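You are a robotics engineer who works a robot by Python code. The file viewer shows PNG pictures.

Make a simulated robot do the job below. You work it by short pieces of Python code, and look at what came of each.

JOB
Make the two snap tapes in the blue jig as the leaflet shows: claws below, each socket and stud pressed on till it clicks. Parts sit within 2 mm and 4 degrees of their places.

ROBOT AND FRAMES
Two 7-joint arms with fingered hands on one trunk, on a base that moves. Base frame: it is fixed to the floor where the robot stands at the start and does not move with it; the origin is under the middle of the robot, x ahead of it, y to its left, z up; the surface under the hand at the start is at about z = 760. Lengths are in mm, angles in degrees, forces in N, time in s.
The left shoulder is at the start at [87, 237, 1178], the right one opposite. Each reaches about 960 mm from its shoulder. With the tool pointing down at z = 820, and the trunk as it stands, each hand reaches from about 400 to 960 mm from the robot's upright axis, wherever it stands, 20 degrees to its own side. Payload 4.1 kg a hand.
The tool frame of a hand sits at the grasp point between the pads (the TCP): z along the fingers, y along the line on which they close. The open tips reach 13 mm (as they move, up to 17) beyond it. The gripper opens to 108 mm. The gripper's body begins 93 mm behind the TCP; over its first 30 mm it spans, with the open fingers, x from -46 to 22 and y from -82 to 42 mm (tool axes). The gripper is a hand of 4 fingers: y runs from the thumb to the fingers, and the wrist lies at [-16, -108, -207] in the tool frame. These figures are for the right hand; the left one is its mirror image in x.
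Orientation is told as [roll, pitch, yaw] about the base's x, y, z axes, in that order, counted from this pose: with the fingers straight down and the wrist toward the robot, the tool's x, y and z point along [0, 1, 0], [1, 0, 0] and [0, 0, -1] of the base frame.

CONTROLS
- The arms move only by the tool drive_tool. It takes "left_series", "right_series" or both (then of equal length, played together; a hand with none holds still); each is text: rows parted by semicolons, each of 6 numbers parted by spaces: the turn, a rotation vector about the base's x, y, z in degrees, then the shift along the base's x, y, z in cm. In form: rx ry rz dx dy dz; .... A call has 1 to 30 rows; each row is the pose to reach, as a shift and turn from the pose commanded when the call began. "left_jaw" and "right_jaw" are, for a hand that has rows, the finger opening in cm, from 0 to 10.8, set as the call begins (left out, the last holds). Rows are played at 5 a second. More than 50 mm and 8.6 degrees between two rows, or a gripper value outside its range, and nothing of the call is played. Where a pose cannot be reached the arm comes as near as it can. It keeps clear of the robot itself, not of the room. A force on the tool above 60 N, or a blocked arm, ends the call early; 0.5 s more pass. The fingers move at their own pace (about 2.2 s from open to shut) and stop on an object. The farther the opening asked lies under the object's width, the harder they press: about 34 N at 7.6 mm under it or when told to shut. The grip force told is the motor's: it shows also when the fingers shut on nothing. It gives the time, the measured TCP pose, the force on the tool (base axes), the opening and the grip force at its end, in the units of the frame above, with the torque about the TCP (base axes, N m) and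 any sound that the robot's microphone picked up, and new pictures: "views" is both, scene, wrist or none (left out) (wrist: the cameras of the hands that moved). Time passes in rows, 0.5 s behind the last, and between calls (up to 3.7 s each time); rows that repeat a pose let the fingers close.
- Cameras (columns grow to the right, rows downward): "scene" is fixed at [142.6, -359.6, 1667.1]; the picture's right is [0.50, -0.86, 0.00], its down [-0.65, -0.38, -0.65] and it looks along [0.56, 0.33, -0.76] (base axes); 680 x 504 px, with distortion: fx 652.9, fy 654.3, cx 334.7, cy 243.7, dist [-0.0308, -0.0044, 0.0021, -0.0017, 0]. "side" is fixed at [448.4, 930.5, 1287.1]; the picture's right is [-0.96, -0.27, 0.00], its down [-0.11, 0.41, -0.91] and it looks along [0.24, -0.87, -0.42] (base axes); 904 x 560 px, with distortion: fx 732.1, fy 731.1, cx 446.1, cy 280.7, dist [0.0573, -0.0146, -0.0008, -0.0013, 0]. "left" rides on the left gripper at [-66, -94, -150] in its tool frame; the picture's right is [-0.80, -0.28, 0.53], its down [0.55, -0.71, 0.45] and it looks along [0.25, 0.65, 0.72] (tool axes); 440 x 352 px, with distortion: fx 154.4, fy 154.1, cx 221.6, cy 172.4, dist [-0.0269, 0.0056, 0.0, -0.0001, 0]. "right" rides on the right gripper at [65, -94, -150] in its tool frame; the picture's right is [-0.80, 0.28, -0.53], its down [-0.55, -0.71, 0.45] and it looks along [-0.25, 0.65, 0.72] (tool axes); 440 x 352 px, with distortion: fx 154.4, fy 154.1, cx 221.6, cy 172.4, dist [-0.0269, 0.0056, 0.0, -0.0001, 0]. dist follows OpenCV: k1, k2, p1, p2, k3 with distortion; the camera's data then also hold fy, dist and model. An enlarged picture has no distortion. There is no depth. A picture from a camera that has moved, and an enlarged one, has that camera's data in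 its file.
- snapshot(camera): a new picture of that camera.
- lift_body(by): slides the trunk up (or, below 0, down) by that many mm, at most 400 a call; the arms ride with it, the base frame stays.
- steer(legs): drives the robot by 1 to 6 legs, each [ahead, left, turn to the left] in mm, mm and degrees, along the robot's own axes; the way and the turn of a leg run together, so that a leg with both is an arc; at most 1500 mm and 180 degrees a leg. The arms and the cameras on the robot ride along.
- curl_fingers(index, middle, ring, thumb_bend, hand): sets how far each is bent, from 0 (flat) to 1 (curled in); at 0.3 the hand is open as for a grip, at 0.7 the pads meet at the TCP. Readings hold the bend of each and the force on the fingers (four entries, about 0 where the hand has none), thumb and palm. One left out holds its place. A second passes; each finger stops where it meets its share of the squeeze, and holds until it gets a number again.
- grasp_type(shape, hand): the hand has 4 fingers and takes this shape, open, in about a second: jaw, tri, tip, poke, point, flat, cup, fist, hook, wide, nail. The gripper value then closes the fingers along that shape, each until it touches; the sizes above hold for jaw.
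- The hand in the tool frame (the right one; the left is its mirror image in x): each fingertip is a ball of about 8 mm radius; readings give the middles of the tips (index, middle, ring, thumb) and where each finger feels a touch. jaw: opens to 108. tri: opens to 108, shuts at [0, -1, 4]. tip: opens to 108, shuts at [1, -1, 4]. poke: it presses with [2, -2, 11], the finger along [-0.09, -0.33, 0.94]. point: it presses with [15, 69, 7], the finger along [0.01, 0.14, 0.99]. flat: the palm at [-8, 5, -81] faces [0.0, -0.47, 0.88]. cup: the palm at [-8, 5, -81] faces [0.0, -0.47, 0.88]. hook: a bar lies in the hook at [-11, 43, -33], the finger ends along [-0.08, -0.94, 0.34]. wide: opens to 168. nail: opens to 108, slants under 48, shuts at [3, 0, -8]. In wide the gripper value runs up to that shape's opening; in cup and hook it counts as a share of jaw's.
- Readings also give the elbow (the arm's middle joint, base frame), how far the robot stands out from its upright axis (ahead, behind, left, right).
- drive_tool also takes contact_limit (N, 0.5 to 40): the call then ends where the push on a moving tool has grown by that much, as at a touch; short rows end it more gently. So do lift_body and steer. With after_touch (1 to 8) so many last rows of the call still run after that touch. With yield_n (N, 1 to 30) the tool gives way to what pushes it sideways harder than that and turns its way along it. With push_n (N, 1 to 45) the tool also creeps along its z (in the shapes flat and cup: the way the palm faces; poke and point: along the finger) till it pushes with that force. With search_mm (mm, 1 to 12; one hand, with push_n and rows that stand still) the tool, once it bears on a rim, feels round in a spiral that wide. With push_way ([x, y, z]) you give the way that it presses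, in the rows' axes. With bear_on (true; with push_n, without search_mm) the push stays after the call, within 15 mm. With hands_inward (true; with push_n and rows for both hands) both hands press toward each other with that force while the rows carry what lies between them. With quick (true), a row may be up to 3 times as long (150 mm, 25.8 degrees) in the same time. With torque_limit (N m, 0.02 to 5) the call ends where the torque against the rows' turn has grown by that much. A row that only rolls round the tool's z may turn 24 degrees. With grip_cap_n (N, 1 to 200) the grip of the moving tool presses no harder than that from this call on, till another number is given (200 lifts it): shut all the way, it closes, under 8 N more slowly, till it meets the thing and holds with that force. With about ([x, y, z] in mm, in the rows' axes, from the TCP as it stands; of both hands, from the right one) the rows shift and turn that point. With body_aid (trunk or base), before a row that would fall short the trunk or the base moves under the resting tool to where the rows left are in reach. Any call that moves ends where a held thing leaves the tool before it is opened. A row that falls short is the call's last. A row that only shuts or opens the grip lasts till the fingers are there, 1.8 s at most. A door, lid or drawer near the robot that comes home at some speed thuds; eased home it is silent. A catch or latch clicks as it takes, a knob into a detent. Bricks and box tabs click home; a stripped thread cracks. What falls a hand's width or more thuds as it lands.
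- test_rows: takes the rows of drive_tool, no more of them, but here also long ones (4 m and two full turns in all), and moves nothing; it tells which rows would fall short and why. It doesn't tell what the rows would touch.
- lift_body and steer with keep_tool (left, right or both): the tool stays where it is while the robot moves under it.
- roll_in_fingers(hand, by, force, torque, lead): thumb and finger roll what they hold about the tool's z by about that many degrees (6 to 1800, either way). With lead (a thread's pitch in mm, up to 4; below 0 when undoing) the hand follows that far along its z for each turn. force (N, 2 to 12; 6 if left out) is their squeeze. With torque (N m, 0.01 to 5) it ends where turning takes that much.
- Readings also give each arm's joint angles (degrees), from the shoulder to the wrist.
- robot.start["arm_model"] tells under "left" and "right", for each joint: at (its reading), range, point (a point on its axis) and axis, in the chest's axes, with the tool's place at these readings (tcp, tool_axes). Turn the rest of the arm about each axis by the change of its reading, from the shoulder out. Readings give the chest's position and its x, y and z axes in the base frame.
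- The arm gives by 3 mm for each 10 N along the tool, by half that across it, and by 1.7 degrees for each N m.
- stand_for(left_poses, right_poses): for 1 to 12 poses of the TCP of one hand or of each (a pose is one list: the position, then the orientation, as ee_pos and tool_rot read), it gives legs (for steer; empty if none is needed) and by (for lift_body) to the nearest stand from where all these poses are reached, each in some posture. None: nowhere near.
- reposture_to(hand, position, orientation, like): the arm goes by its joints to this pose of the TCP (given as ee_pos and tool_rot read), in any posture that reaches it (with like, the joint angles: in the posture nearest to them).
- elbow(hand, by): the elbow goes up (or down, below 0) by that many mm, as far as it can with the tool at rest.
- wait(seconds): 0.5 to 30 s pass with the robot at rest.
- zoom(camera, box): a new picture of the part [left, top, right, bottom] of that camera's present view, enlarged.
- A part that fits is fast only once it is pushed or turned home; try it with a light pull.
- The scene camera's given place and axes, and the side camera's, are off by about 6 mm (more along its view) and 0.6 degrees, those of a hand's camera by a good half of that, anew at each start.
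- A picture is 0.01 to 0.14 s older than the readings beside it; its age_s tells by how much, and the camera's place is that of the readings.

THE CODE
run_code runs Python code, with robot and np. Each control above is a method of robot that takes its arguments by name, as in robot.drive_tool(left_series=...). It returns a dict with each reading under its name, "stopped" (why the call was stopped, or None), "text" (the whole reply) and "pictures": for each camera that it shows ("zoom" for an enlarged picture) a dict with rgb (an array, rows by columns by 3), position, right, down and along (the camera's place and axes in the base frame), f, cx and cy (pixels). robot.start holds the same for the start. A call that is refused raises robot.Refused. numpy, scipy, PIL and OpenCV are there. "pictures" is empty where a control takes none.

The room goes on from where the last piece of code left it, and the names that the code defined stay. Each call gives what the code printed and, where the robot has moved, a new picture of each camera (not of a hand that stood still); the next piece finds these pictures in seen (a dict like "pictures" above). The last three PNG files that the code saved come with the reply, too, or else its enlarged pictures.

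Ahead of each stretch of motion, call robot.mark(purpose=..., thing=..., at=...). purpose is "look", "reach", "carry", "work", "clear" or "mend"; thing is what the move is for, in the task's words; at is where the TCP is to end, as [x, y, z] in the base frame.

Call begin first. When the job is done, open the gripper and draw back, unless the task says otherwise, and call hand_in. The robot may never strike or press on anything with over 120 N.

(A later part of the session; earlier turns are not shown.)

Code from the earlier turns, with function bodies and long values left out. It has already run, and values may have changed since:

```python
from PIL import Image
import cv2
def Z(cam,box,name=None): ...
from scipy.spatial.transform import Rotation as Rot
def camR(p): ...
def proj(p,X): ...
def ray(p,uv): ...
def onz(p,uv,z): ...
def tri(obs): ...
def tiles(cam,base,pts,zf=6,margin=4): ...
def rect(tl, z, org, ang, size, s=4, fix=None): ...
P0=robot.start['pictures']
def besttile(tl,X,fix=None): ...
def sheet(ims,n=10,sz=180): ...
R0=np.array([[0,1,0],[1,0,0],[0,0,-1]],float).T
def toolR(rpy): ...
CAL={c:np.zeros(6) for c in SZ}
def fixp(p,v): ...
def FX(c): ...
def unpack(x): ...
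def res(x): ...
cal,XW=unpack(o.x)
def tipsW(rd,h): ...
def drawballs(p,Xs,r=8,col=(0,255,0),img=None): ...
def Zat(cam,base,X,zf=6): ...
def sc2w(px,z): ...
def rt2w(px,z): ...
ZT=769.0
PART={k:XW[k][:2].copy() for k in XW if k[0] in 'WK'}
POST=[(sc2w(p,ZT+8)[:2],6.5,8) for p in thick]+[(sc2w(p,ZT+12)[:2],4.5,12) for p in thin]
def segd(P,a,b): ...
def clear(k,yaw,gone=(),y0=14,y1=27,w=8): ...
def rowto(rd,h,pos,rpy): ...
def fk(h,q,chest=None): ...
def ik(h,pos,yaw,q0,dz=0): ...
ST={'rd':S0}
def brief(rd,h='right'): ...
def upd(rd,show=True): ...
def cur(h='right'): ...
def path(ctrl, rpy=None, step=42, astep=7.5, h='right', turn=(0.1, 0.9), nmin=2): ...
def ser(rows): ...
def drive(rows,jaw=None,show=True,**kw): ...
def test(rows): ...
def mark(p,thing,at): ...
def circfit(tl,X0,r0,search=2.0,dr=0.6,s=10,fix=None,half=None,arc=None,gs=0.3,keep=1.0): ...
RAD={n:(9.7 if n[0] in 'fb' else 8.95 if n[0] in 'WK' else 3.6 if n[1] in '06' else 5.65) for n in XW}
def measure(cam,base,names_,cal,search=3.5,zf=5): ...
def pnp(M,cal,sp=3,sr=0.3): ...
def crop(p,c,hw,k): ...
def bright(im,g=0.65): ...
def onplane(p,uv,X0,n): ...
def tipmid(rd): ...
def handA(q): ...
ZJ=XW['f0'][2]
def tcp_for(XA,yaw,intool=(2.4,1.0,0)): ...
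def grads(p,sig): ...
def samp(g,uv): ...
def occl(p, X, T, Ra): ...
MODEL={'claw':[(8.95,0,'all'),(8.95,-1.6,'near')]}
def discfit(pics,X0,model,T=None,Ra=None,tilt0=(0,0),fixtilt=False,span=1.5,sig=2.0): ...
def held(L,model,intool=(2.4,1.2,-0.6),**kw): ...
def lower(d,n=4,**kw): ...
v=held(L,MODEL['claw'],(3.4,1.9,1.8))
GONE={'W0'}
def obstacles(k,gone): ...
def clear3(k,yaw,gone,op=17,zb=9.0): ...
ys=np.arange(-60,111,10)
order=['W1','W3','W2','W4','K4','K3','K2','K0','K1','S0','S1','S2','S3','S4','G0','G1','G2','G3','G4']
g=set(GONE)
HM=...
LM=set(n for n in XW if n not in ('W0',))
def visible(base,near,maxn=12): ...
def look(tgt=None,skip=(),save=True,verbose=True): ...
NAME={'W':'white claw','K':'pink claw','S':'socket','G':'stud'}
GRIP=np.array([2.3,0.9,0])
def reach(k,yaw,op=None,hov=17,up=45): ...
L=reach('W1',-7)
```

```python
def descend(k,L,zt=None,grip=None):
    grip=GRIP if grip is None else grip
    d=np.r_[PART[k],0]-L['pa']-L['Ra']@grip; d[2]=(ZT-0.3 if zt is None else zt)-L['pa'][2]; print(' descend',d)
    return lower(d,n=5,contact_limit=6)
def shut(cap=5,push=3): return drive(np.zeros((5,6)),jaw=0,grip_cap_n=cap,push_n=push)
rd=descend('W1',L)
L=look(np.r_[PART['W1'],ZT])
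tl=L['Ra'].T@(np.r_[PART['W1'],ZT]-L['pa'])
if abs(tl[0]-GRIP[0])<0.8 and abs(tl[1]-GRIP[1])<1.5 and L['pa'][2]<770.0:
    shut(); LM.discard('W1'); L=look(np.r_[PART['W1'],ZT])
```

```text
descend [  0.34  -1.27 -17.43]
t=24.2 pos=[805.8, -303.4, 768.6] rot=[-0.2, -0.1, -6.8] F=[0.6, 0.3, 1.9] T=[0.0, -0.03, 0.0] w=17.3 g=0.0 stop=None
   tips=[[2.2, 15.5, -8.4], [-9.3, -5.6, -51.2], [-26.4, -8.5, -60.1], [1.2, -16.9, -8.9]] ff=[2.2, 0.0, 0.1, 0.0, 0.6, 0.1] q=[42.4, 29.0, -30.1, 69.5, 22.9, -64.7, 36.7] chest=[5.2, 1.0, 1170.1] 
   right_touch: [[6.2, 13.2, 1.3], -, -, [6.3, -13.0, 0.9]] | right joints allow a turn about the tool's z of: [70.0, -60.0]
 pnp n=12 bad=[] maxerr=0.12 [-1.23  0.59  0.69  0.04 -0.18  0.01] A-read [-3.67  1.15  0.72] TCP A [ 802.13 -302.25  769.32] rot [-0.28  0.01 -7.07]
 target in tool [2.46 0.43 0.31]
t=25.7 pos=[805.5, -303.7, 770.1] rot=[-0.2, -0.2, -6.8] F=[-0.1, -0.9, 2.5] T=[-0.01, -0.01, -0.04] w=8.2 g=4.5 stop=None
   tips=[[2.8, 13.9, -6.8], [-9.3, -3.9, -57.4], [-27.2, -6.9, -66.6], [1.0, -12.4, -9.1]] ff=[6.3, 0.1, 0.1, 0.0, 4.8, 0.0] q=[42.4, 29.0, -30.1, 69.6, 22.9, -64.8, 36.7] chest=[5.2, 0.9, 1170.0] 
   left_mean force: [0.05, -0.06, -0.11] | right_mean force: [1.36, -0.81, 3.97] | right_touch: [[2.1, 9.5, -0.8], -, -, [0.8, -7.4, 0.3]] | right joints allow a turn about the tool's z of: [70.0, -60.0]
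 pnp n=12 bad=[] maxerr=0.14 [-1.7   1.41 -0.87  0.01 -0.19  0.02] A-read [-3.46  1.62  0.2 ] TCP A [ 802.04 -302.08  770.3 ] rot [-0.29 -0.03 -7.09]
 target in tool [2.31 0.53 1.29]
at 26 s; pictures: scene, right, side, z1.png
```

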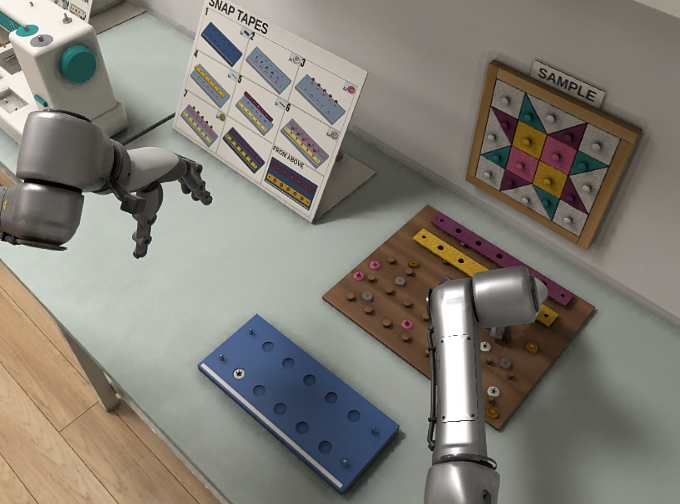

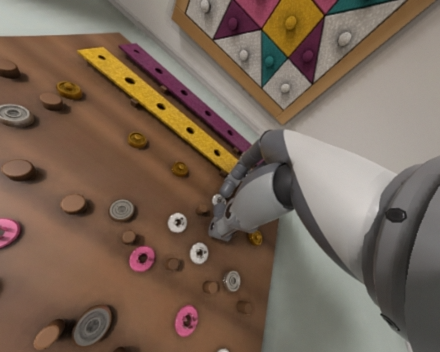

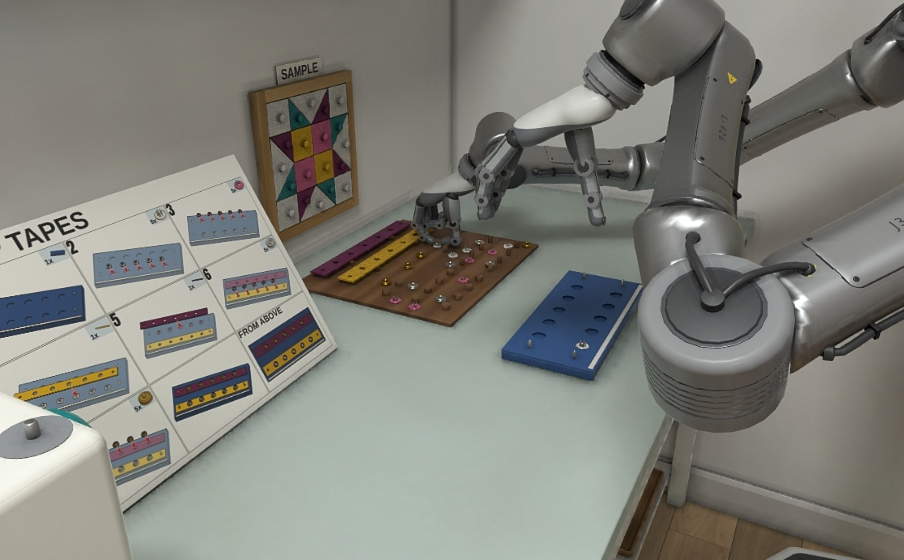

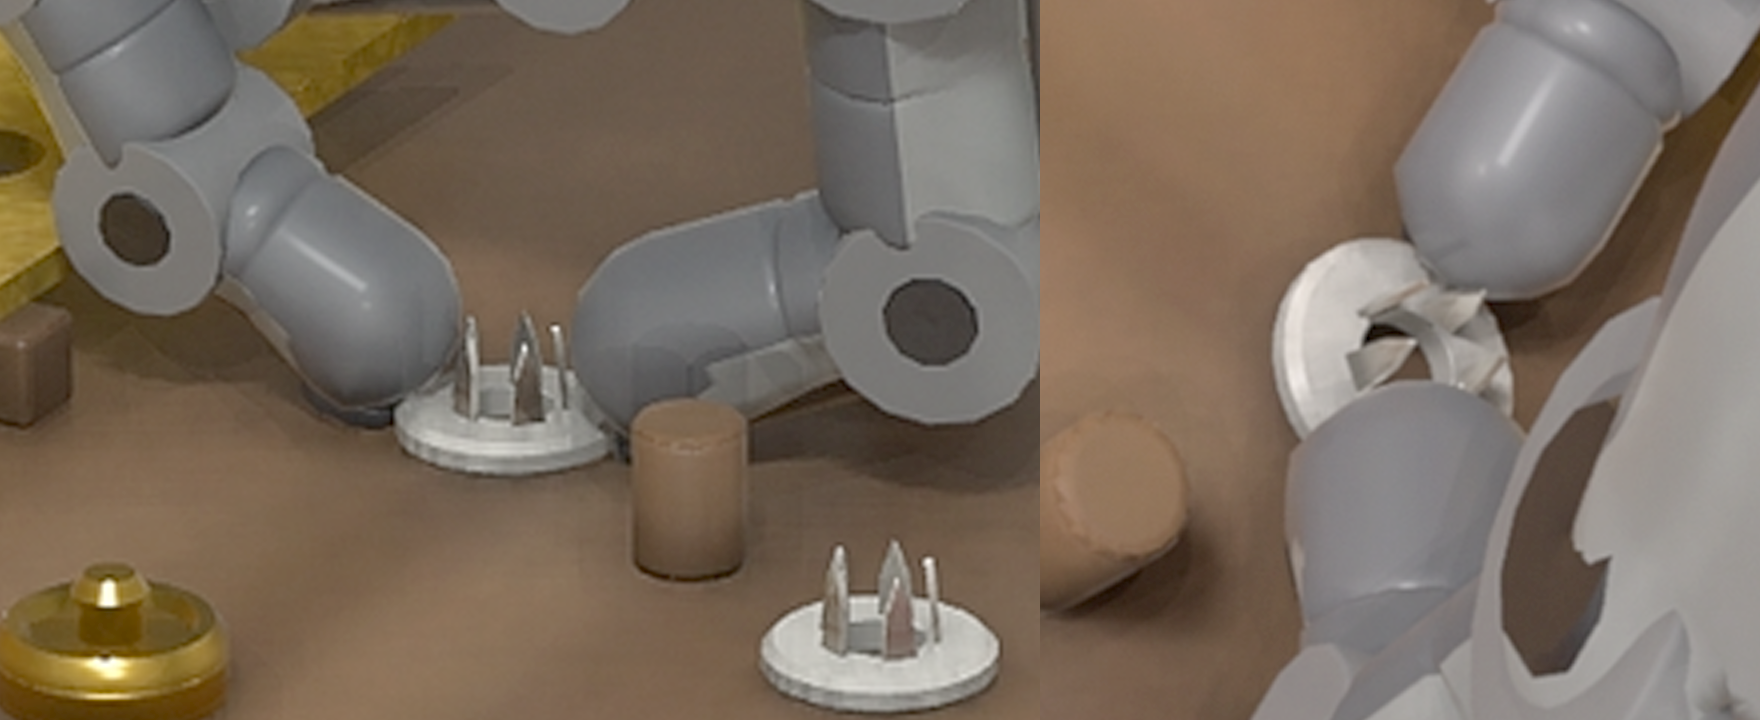

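```python
FULL={'f0'}; RAD={**RAD}
def carry(k,pk,yaw,hov=10,z0=None,intool=(2.6,1.4,0),up=35,lift=(5,13,22)):
    z0=ZJ if z0 is None else z0
    tgt=tcp_for(np.r_[XW[pk][:2],z0+hov],yaw,intool); p0,_=cur()
    mark('carry',NAME[k[0]],tgt-[0,0,hov-1])
    h=np.array([0,0,lift[-1]])
    rows=path([p0+[0,0,up],tgt-h+[0,0,up+12],tgt-h],[0,0,yaw],step=40,turn=(0.05,0.85)); rows[:,5]+=lift[-1]/10
    rows=np.vstack([[[0,0,0,0,0,z/10] for z in lift],rows])
    if not test(rows): return None
    drive(rows); GONE.add(k); LM.discard(k)
    return look(XW[pk],skip=[pk]+list(FULL))
L=carry('W1','f1',35)
v=held(L,MODEL['claw'],(2.8,1.5,-.3)); print(v[:3]-XW['f1'])
m=measure('right',L['base'],['f0'],L['v'],search=1.5)['f0']; print(m['X']-XW['f0'],m['r']); Image.fromarray(m['vis']).save('z2.png')
```

```text
test: every row is in reach
t=30.0 pos=[495.5, -25.0, 786.4] rot=[0.0, 0.0, 34.8] F=[-0.2, 0.5, 0.0] T=[0.0, -0.03, 0.03] w=8.3 g=2.8 stop=None
   tips=[[1.5, 13.4, -7.0], [-9.8, -3.0, -57.9], [-26.6, -6.0, -67.2], [1.2, -11.7, -9.3]] ff=[3.2, 0.0, 0.0, 0.0, 3.0, 0.1] q=[23.5, 24.1, -50.7, 126.3, 15.5, -85.7, 33.8] chest=[3.5, 0.8, 1169.1] 
   right_touch: [[1.4, 9.9, 0.7], -, -, [2.1, -7.2, -0.2]] | right joints allow a turn about the tool's z of: [60.0, -250.0]
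 pnp n=4 bad=[] maxerr=0.03 [-1.51 -1.11  1.01  0.06 -0.16  0.11] A-read [-1.31  0.47  1.04] TCP A [494.19 -24.53 787.44] rot [ 0.04  0.14 34.61]
 target in tool [0.88 0.68 9.33]
part [493.5  -21.12 788.25  -7.31  -0.42] score 2.23 in tool [ 3.2   1.36 -0.81]
[-0.73  2.3  10.14]
[-0.01 -0.11  0.  ] 9.635073652314551
at 30 s; pictures: scene, right, side, z1.png, z2.png
```

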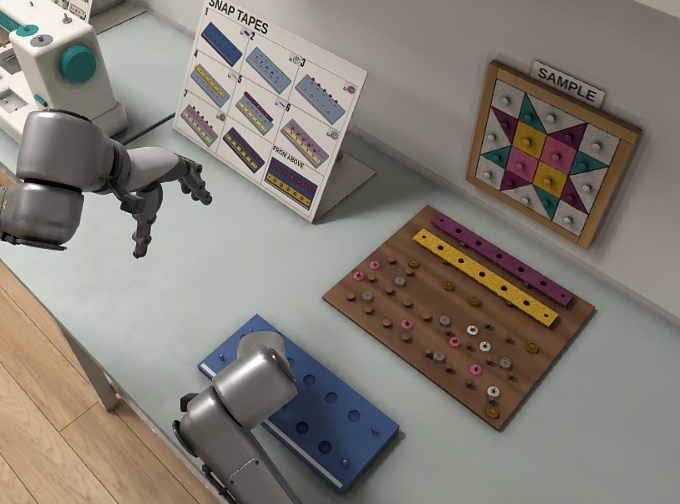

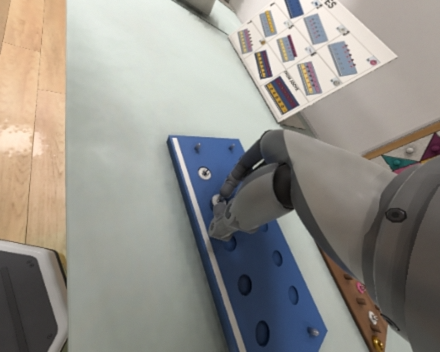

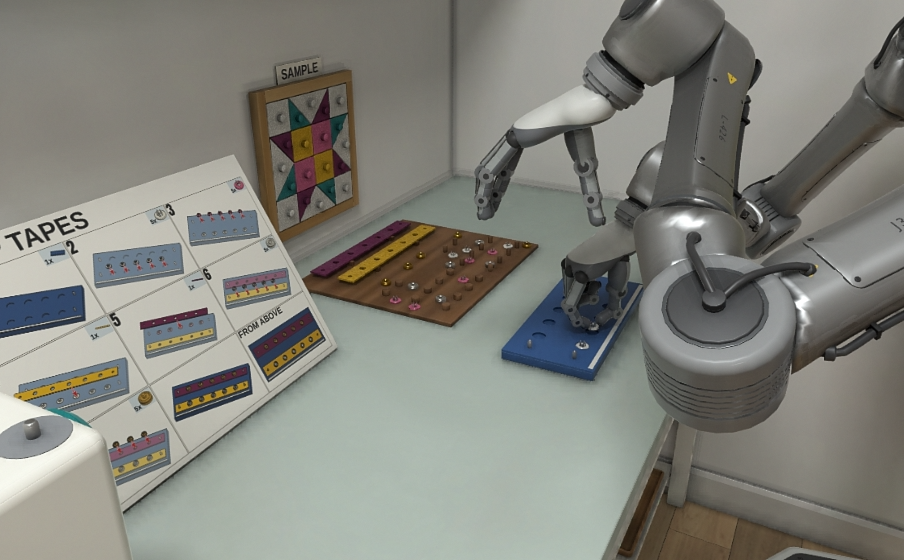

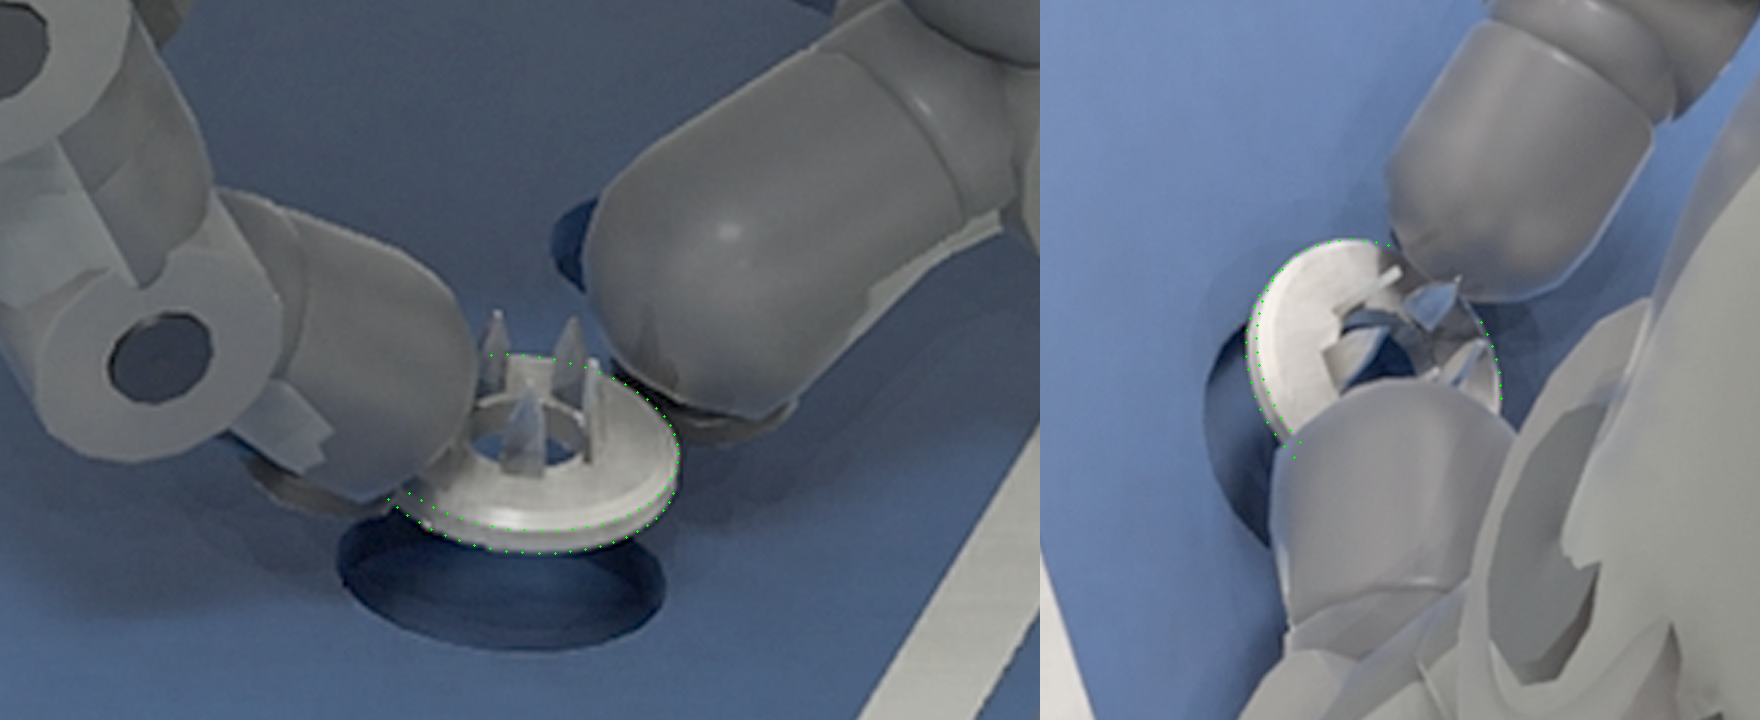

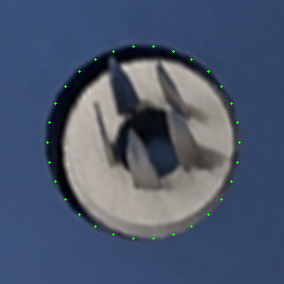

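```python
FULL=set()
def setclaw(k,pk,L,v):
    it=L['Ra'].T@(v[:3]-L['pa'])
    d=XW[pk]-v[:3]+[0.1,0.25,0]; d[2]=(ZJ+0.55)-L['pa'][2]; print(' lower',d)
    lower(d,n=4,contact_limit=3)
    L=look(XW[pk],skip=[pk]); v=held(L,MODEL['claw'],it,tilt0=v[3:],span=0.7); e=v[:3]-XW[pk]; print(' off',e)
    if np.hypot(e[0],e[1])<0.65 and e[2]<2.3:
        mark('clear',NAME[k[0]],cur()[0]); drive(np.zeros((1,6)),jaw=17)
        L=look(XW[pk],skip=[pk]); v=held(L,MODEL['claw'][:1],L['Ra'].T@(XW[pk]-[0,0,.8]-L['pa']),span=0.7); e=v[:3]-XW[pk]; print(' seated',e,v[3:])
        return L,(abs(e[2]+0.8)<0.5 and np.hypot(*v[3:])<3)
    return L,False
L,ok=setclaw('W1','f1',L,v); print(ok)
```

```text
lower [ 0.83 -2.05 -8.78]
t=31.3 pos=[496.7, -29.2, 778.3] rot=[0.1, -0.1, 34.8] F=[0.6, 0.2, 2.1] T=[0.01, 0.01, 0.03] w=8.1 g=2.7 stop=None
   tips=[[1.5, 13.4, -7.0], [-9.8, -3.0, -57.9], [-26.9, -6.3, -66.2], [1.5, -12.3, -7.5]] ff=[4.7, 0.1, 0.1, 0.0, 3.9, 0.0] q=[22.7, 24.4, -50.8, 125.5, 15.1, -84.1, 33.3] chest=[3.3, 0.8, 1169.2] 
   right_touch: [[2.3, 10.6, -0.2], -, -, [2.5, -7.8, -0.1]] | right joints allow a turn about the tool's z of: [70.0, -250.0]
 pnp n=5 bad=[] maxerr=0.07 [-2.7  -0.68  1.38  0.02 -0.23  0.07] A-read [-1.93  2.12  0.16] TCP A [494.77 -27.08 778.46] rot [ 0.11  0.02 34.62]
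 target in tool [3.31 1.64 0.36]
part [493.97 -23.76 779.21  -6.37  -2.39] score 1.88 in tool [ 3.19  1.23 -0.74]
 off [-0.27 -0.34  1.1 ]
t=32.8 pos=[496.7, -29.3, 777.9] rot=[0.1, 0.0, 34.8] F=[-0.6, 1.1, 0.7] T=[-0.01, -0.01, 0.0] w=18.9 g=4.9 stop=None
   tips=[[1.5, 16.8, -8.2], [-9.6, -5.0, -53.0], [-27.3, -7.3, -61.0], [1.3, -16.0, -8.8]] ff=[0.3, 0.0, 0.1, 0.0, 0.1, 0.1] q=[22.7, 24.4, -50.8, 125.5, 15.1, -84.1, 33.3] chest=[3.4, 0.9, 1169.1] 
   left_mean force: [-0.1, 0.1, 0.18] | right_mean force: [-0.01, -0.38, 1.64] | right_touch: [[6.2, 13.0, -0.3], -, -, -] | right joints allow a turn about the tool's z of: [70.0, -250.0]
 pnp n=5 bad=[] maxerr=0.08 [-2.65 -0.73  0.97  0.03 -0.23  0.08] A-read [-2.11  2.19  0.47] TCP A [494.59 -27.11 778.37] rot [ 0.13  0.04 34.62]
 target in tool [3.23 1.8  0.27]
part [494.14 -24.16 777.4   -1.07   0.02] score 1.94 in tool [2.68 1.31 0.97]
 seated [-0.1  -0.73 -0.71] [-1.07  0.02]
True
at 33 s; pictures: scene, right, side, z1.png
```

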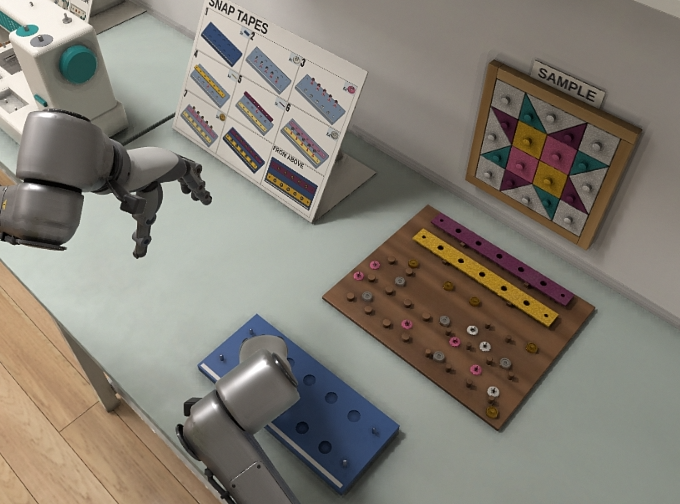

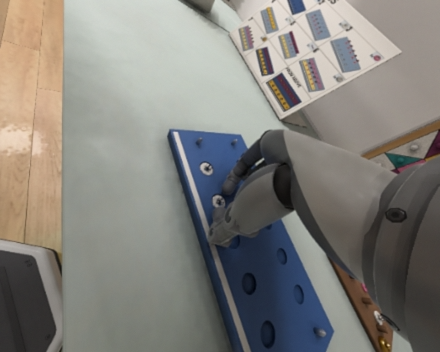

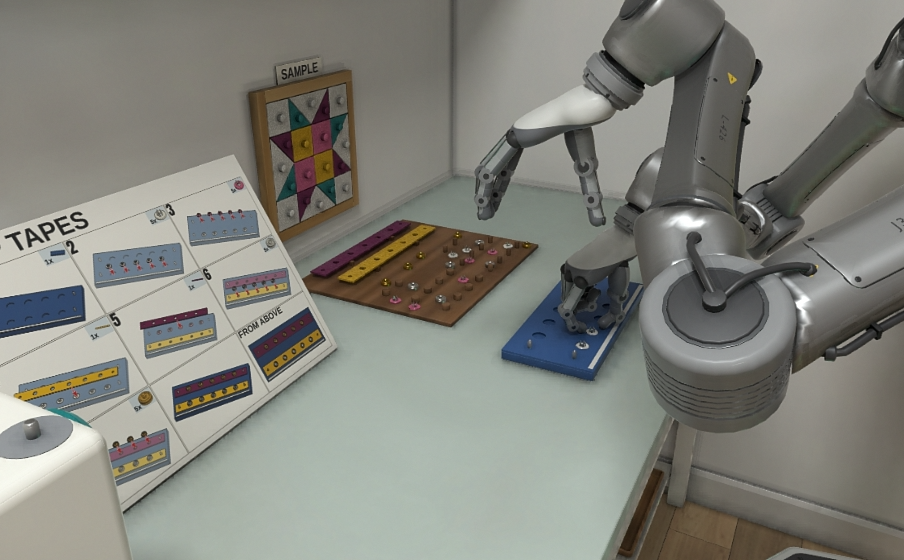

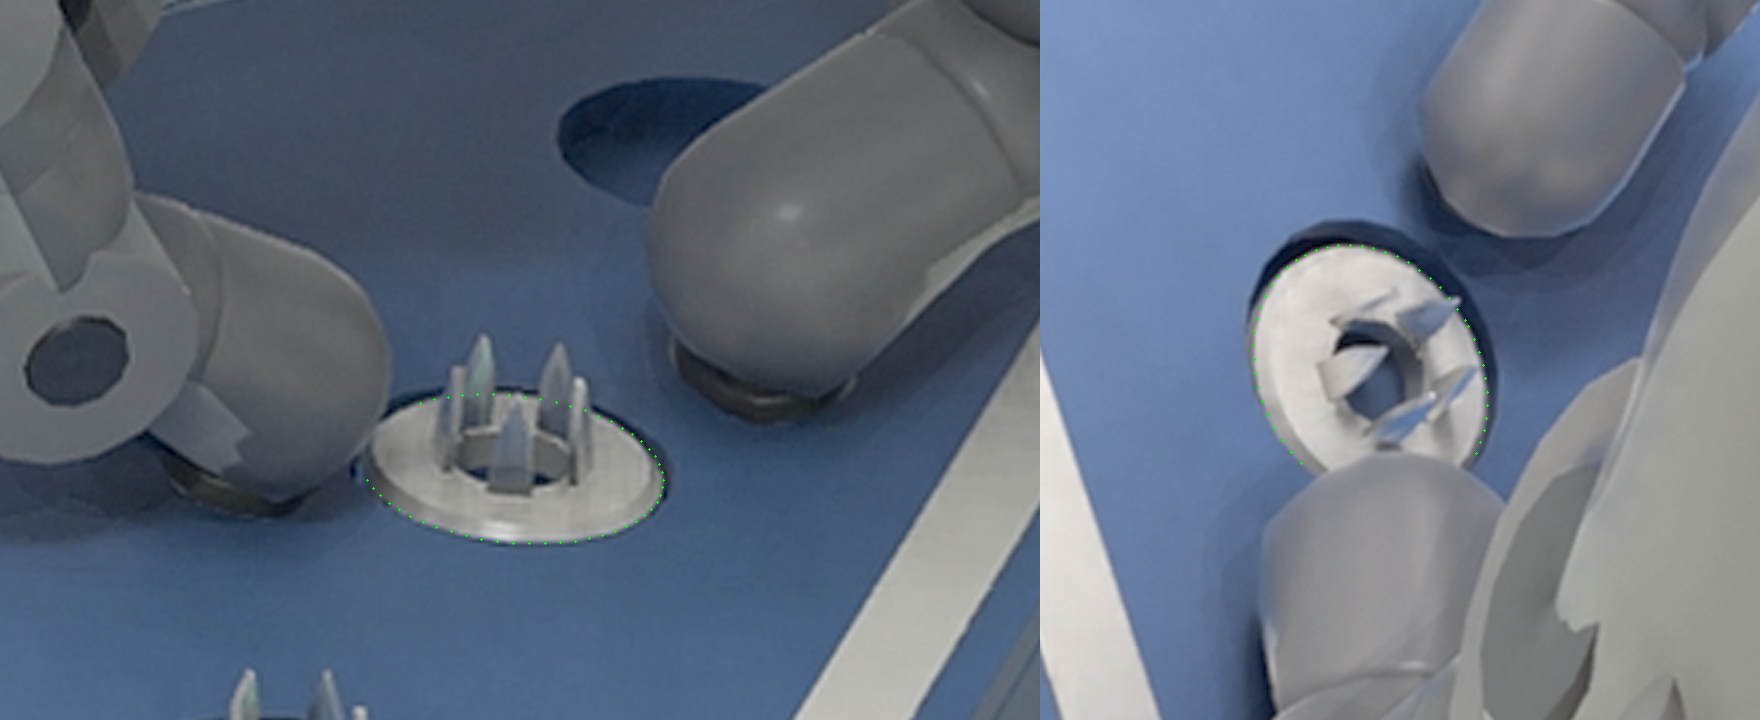

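```python
def bestyaw(k,lo,hi,op=17):
    ys=np.arange(lo,hi+1,2); c=[clear3(k,y,GONE,op) for y in ys]; i=int(np.argmax(c)); print(' yaw',ys[i],'clear',round(c[i],1)); return int(ys[i])
def pick(k,yaw,op=None,cap=5):
    L=reach(k,yaw,op)
    if L is None or L['n']<3: return L,False
    rd=descend(k,L); L=look(np.r_[PART[k],ZT]); tl=L['Ra'].T@(np.r_[PART[k],ZT]-L['pa'])
    if not(abs(tl[0]-GRIP[0])<0.9 and abs(tl[1]-GRIP[1])<1.5 and L['pa'][2]<770.0): return L,False
    rd=shut(cap); LM.discard(k); L=look(np.r_[PART[k],ZT])
    ff=rd['right_finger forces']; return L,(ff[0]>2 and ff[4]>2 and rd['right_gripper_width']>6)
def setclaw(k,pk,L,v):
    it=L['Ra'].T@(v[:3]-L['pa'])
    d=XW[pk]-v[:3]+[0.15,0.6,0]; d[2]=(ZJ+0.6)-L['pa'][2]; print(' lower',d)
    lower(d,n=4,contact_limit=3)
    L=look(XW[pk],skip=[pk]); v=held(L,MODEL['claw'],it,tilt0=v[3:],span=0.7); e=v[:3]-XW[pk]; print(' off',e)
    if np.hypot(e[0],e[1])<0.7 and e[2]<2.3:
        mark('clear',NAME[k[0]],cur()[0]); drive(np.zeros((1,6)),jaw=17)
        L=look(XW[pk],skip=[pk]); v=held(L,MODEL['claw'][:1],L['Ra'].T@(XW[pk]-[0,0,.8]-L['pa']),span=0.7); e=v[:3]-XW[pk]; print(' seated',e,v[3:])
        return L,(abs(e[2]+0.8)<0.5 and np.hypot(*v[3:])<3)
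    return L,False
L,ok=pick('W3',bestyaw('W3',-30,10)); print(ok)
if ok:
    Image.open('z1.png').save('z0.png')
    L=carry('W3','f2',35,intool=(3.0,1.5,0)); v=held(L,MODEL['claw'],(3,1.5,-.5)); print(v[:3]-XW['f2'])
```

```text
yaw -16 clear 5.5
test: every row is in reach
t=36.0 pos=[745.2, -292.5, 785.2] rot=[-0.1, 0.2, -16.1] F=[-0.5, -0.1, -0.6] T=[0.02, 0.03, 0.04] w=16.9 g=0.1 stop=None
   tips=[[2.1, 16.7, -6.2], [-8.9, -4.2, -51.1], [-27.1, -6.2, -58.8], [0.2, -16.7, -8.8]] ff=[0.1, 0.0, 0.0, 0.0, 0.0, 0.0] q=[35.1, 28.9, -27.6, 86.0, 14.3, -78.3, 48.5] chest=[5.7, 0.6, 1172.1] 
   right joints allow a turn about the tool's z of: [100.0, -110.0]
 pnp n=12 bad=[] maxerr=0.17 [-0.58  1.58 -0.7  -0.03 -0.16  0.09] A-read [-2.36  1.26  0.74] TCP A [ 742.84 -291.24  785.94] rot [ -0.08   0.37 -16.11]
 target in tool [ 1.19  1.97 16.92]
 descend [  0.61  -1.36 -17.24]
t=37.2 pos=[745.8, -293.2, 769.4] rot=[-0.1, 0.1, -16.0] F=[0.7, -1.1, 2.1] T=[0.0, 0.04, 0.01] w=17.3 g=0.0 stop=None
   tips=[[1.7, 16.1, -8.2], [-8.9, -4.2, -51.1], [-27.1, -6.2, -58.8], [0.2, -16.7, -8.8]] ff=[1.6, 0.1, 0.1, 0.0, 0.1, 0.1] q=[34.4, 28.4, -28.1, 84.1, 13.5, -76.0, 48.6] chest=[5.5, 0.6, 1172.1] 
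   right_touch: [[5.7, 12.9, 1.1], -, -, -] | right joints allow a turn about the tool's z of: [100.0, -100.0]
 pnp n=12 bad=[] maxerr=0.17 [-0.2   1.77 -1.01 -0.   -0.22  0.16] A-read [-2.36  0.78  1.03] TCP A [ 743.44 -292.42  770.43] rot [ -0.06   0.26 -16.09]
 target in tool [2.13 0.97 1.42]
False
at 37 s; pictures: scene, right, side, z1.png
```

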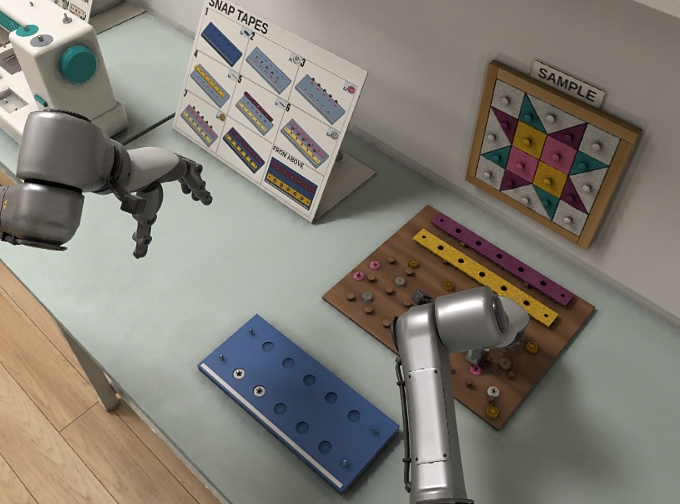

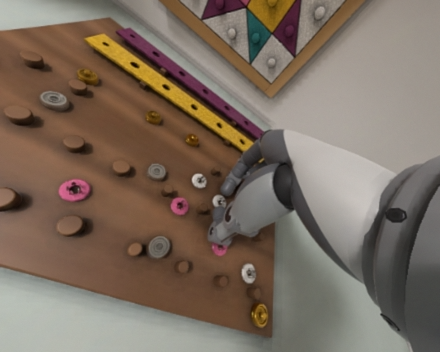

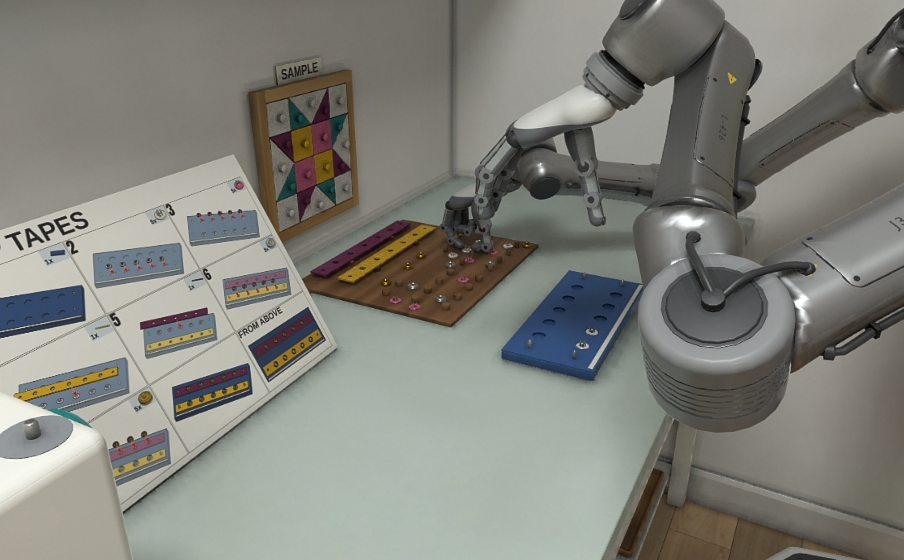

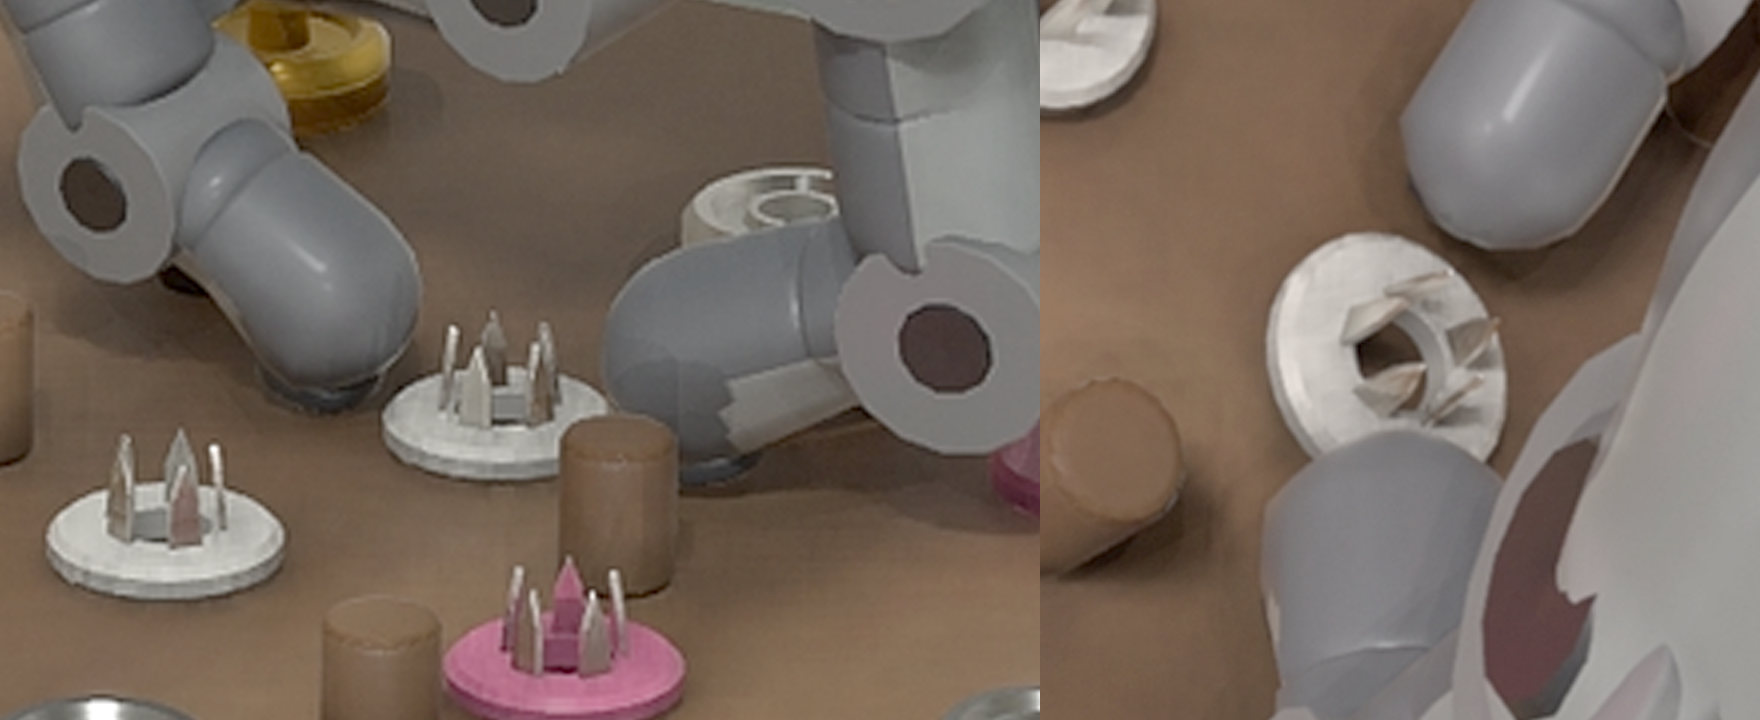

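```python
def shut(cap=5,push=3,dz=0):
    rows=np.zeros((5,6)); rows[:,5]=dz/10
    return drive(rows,jaw=0,grip_cap_n=cap,push_n=push)
def pick(k,yaw,op=None,cap=5):
    L=reach(k,yaw,op)
    if L is None or L['n']<3: return L,False
    rd=descend(k,L,ZT-0.7); L=look(np.r_[PART[k],ZT]); tl=L['Ra'].T@(np.r_[PART[k],ZT]-L['pa'])
    if not(abs(tl[0]-GRIP[0])<0.9 and abs(tl[1]-GRIP[1])<1.5 and L['pa'][2]<770.6): return L,False
    rd=shut(cap,dz=min(0,769.5-L['pa'][2])); LM.discard(k); L=look(np.r_[PART[k],ZT])
    ff=rd['right_finger forces']; return L,(ff[0]>2 and ff[4]>2 and rd['right_gripper_width']>6)
rd=shut(dz=-1.0); LM.discard('W3'); L=look(np.r_[PART['W3'],ZT]); ff=rd['right_finger forces']
if ff[0]>2 and ff[4]>2 and rd['right_gripper_width']>6:
    Image.open('z1.png').save('z0.png')
    L=carry('W3','f2',35,intool=(3.0,1.5,0)); v=held(L,MODEL['claw'],(3,1.5,-.5)); print(v[:3]-XW['f2'])
```

```text
t=38.7 pos=[745.7, -293.6, 769.6] rot=[-0.1, 0.0, -16.0] F=[0.1, -0.7, 3.2] T=[0.02, -0.05, 0.02] w=9.6 g=4.6 stop=None
   tips=[[3.5, 14.4, -7.9], [-9.2, -3.9, -59.1], [-26.8, -6.7, -66.5], [1.5, -11.7, -9.0]] ff=[6.2, 0.1, 0.0, 0.1, 4.4, 0.1] q=[34.4, 28.4, -28.0, 84.1, 13.5, -75.9, 48.6] chest=[5.2, 0.7, 1172.1] 
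   left_mean force: [0.1, 0.03, 0.02] | right_mean force: [0.94, -0.62, 3.55] | right_touch: [[2.4, 10.5, -0.2], -, -, [0.1, -6.3, -1.0]] | right joints allow a turn about the tool's z of: [100.0, -100.0]
 pnp n=12 bad=[] maxerr=0.15 [-0.9   1.73 -0.44  0.03 -0.18  0.18] A-read [-2.    1.04  0.28] TCP A [ 743.7  -292.56  769.88] rot [ -0.05   0.1  -16.13]
 target in tool [2.2  0.67 0.88]
test: every row is in reach
t=42.3 pos=[488.4, -70.7, 786.9] rot=[-0.3, 0.0, 34.8] F=[0.7, -0.4, -0.2] T=[0.02, -0.02, -0.03] w=7.1 g=2.8 stop=None
   tips=[[1.5, 14.6, -7.0], [-8.9, -3.9, -57.8], [-27.0, -5.6, -67.1], [1.4, -11.6, -8.3]] ff=[3.1, 0.1, 0.0, 0.0, 3.0, 0.0] q=[19.1, 28.6, -46.4, 130.2, 17.8, -84.2, 29.9] chest=[3.7, -1.3, 1170.7] 
   right_touch: [[0.6, 11.1, 0.8], -, -, [0.2, -7.5, -0.1]] | right joints allow a turn about the tool's z of: [70.0, -250.0]
 pnp n=5 bad=[] maxerr=0.06 [-2.02 -0.26  1.63 -0.05 -0.13  0.15] A-read [-1.66  0.6  -0.56] TCP A [486.74 -70.1  786.34] rot [-0.17  0.1  34.8 ]
 target in tool [2.87 0.51 8.23]
part [487.19 -67.01 786.84  -7.61  -0.02] score 2.1 in tool [ 2.29  2.13 -0.51]
[1.66 0.47 8.74]
at 42 s; pictures: scene, right, side, z0.png, z1.png
```

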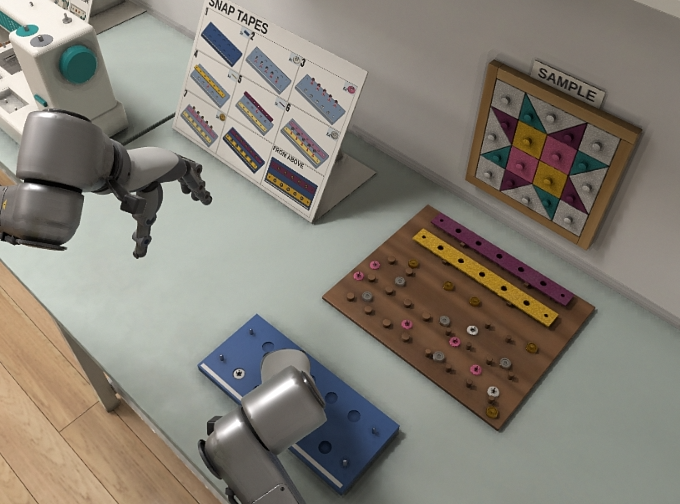

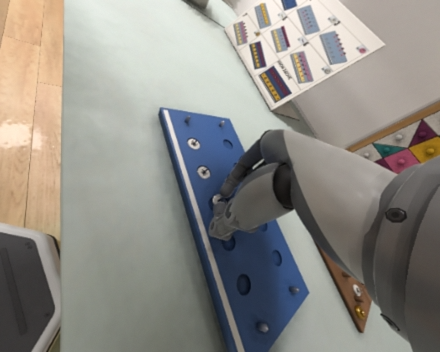

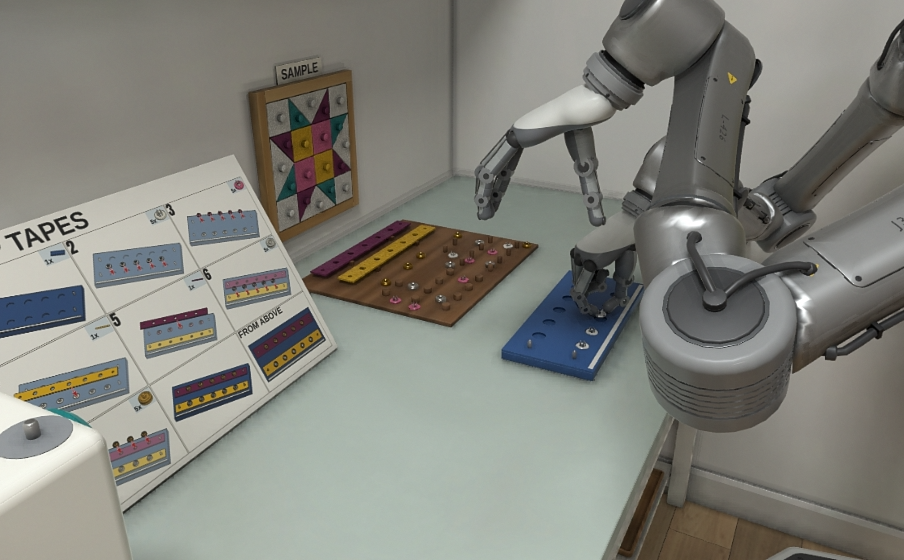

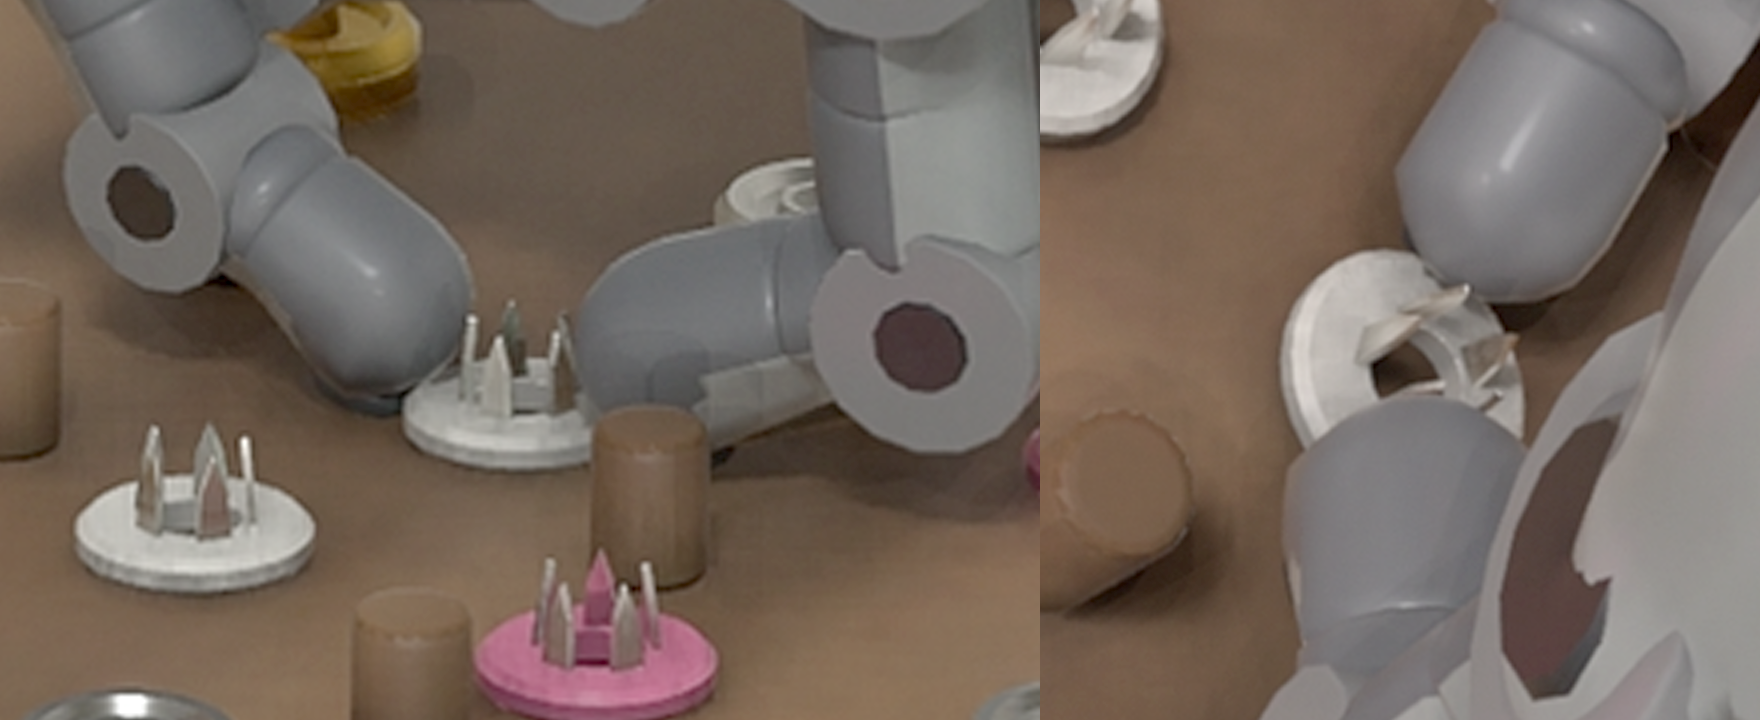

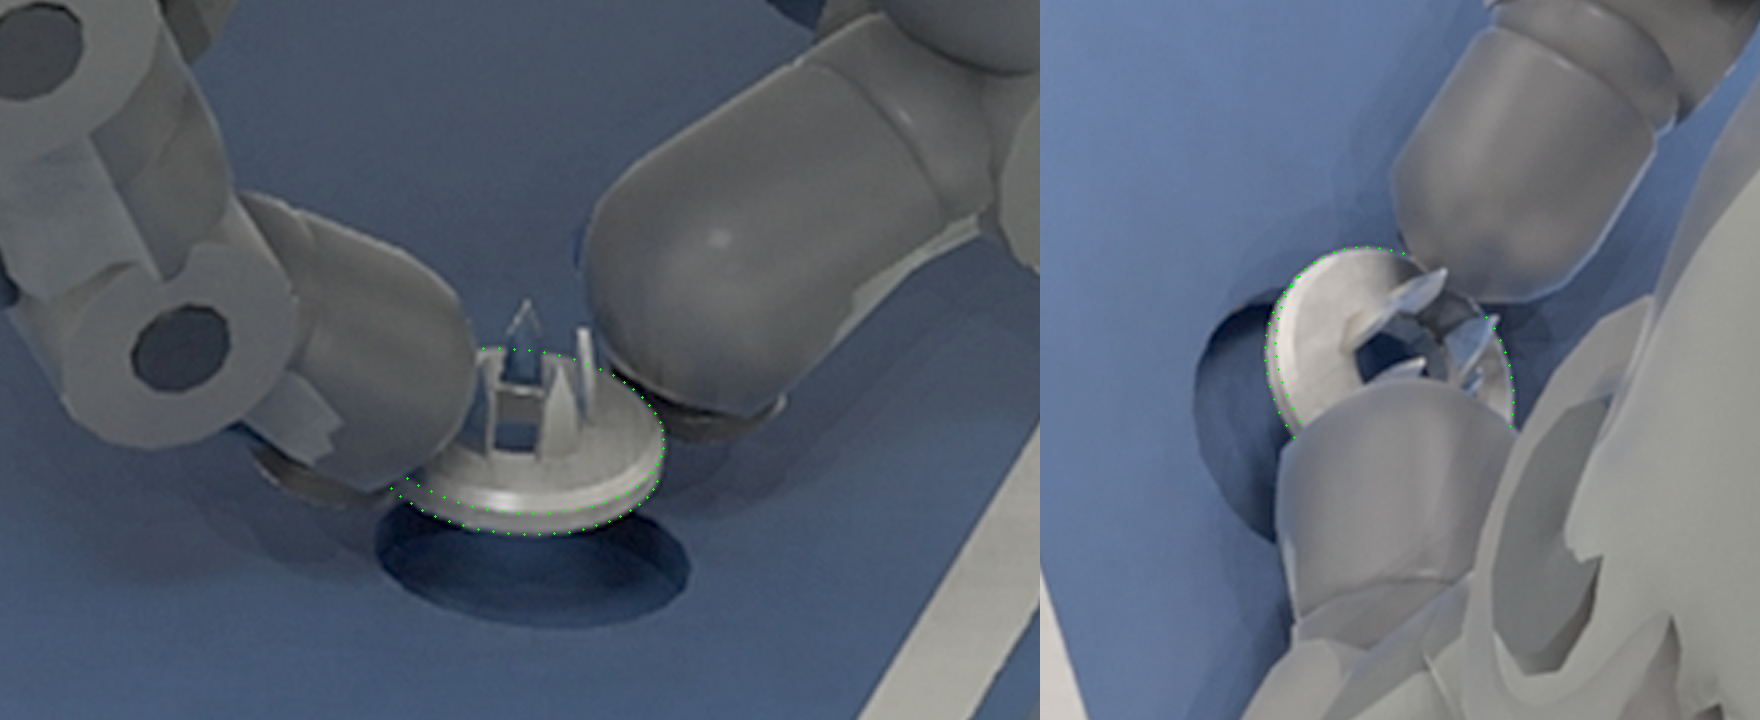

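```python
L,ok=setclaw('W3','f2',L,v); print(ok); Image.open('z1.png').save('z0.png')
if ok:
    L,ok=pick('W2',52); print(ok)
```

```text
lower [-1.51  0.13 -7.63]
t=43.4 pos=[487.4, -70.2, 778.7] rot=[-0.3, -0.1, 34.8] F=[0.3, -0.7, 2.4] T=[0.04, 0.01, 0.01] w=7.1 g=3.4 stop=None
   tips=[[1.5, 14.6, -7.0], [-8.9, -3.9, -57.8], [-27.0, -5.6, -67.1], [1.4, -11.6, -8.3]] ff=[4.5, 0.0, 0.1, 0.0, 3.3, 0.0] q=[18.4, 28.6, -46.7, 129.6, 17.2, -83.2, 29.7] chest=[3.6, -1.3, 1170.7] 
   right_touch: [[2.1, 11.3, 0.9], -, -, [0.3, -7.7, -0.1]] | right joints allow a turn about the tool's z of: [70.0, -250.0]
 pnp n=5 bad=[] maxerr=0.03 [-1.52 -1.18  1.33  0.03 -0.23  0.06] A-read [-2.49  0.08  1.22] TCP A [484.91 -70.12 779.92] rot [-0.12  0.07 34.77]
 target in tool [1.83 2.02 1.8 ]
part [485.31 -67.05 780.45  -7.26  -0.13] score 2.11 in tool [ 2.3   2.07 -0.54]
 off [-0.22  0.43  2.34]
False
at 43 s; pictures: scene, right, side, z1.png, z0.png
```

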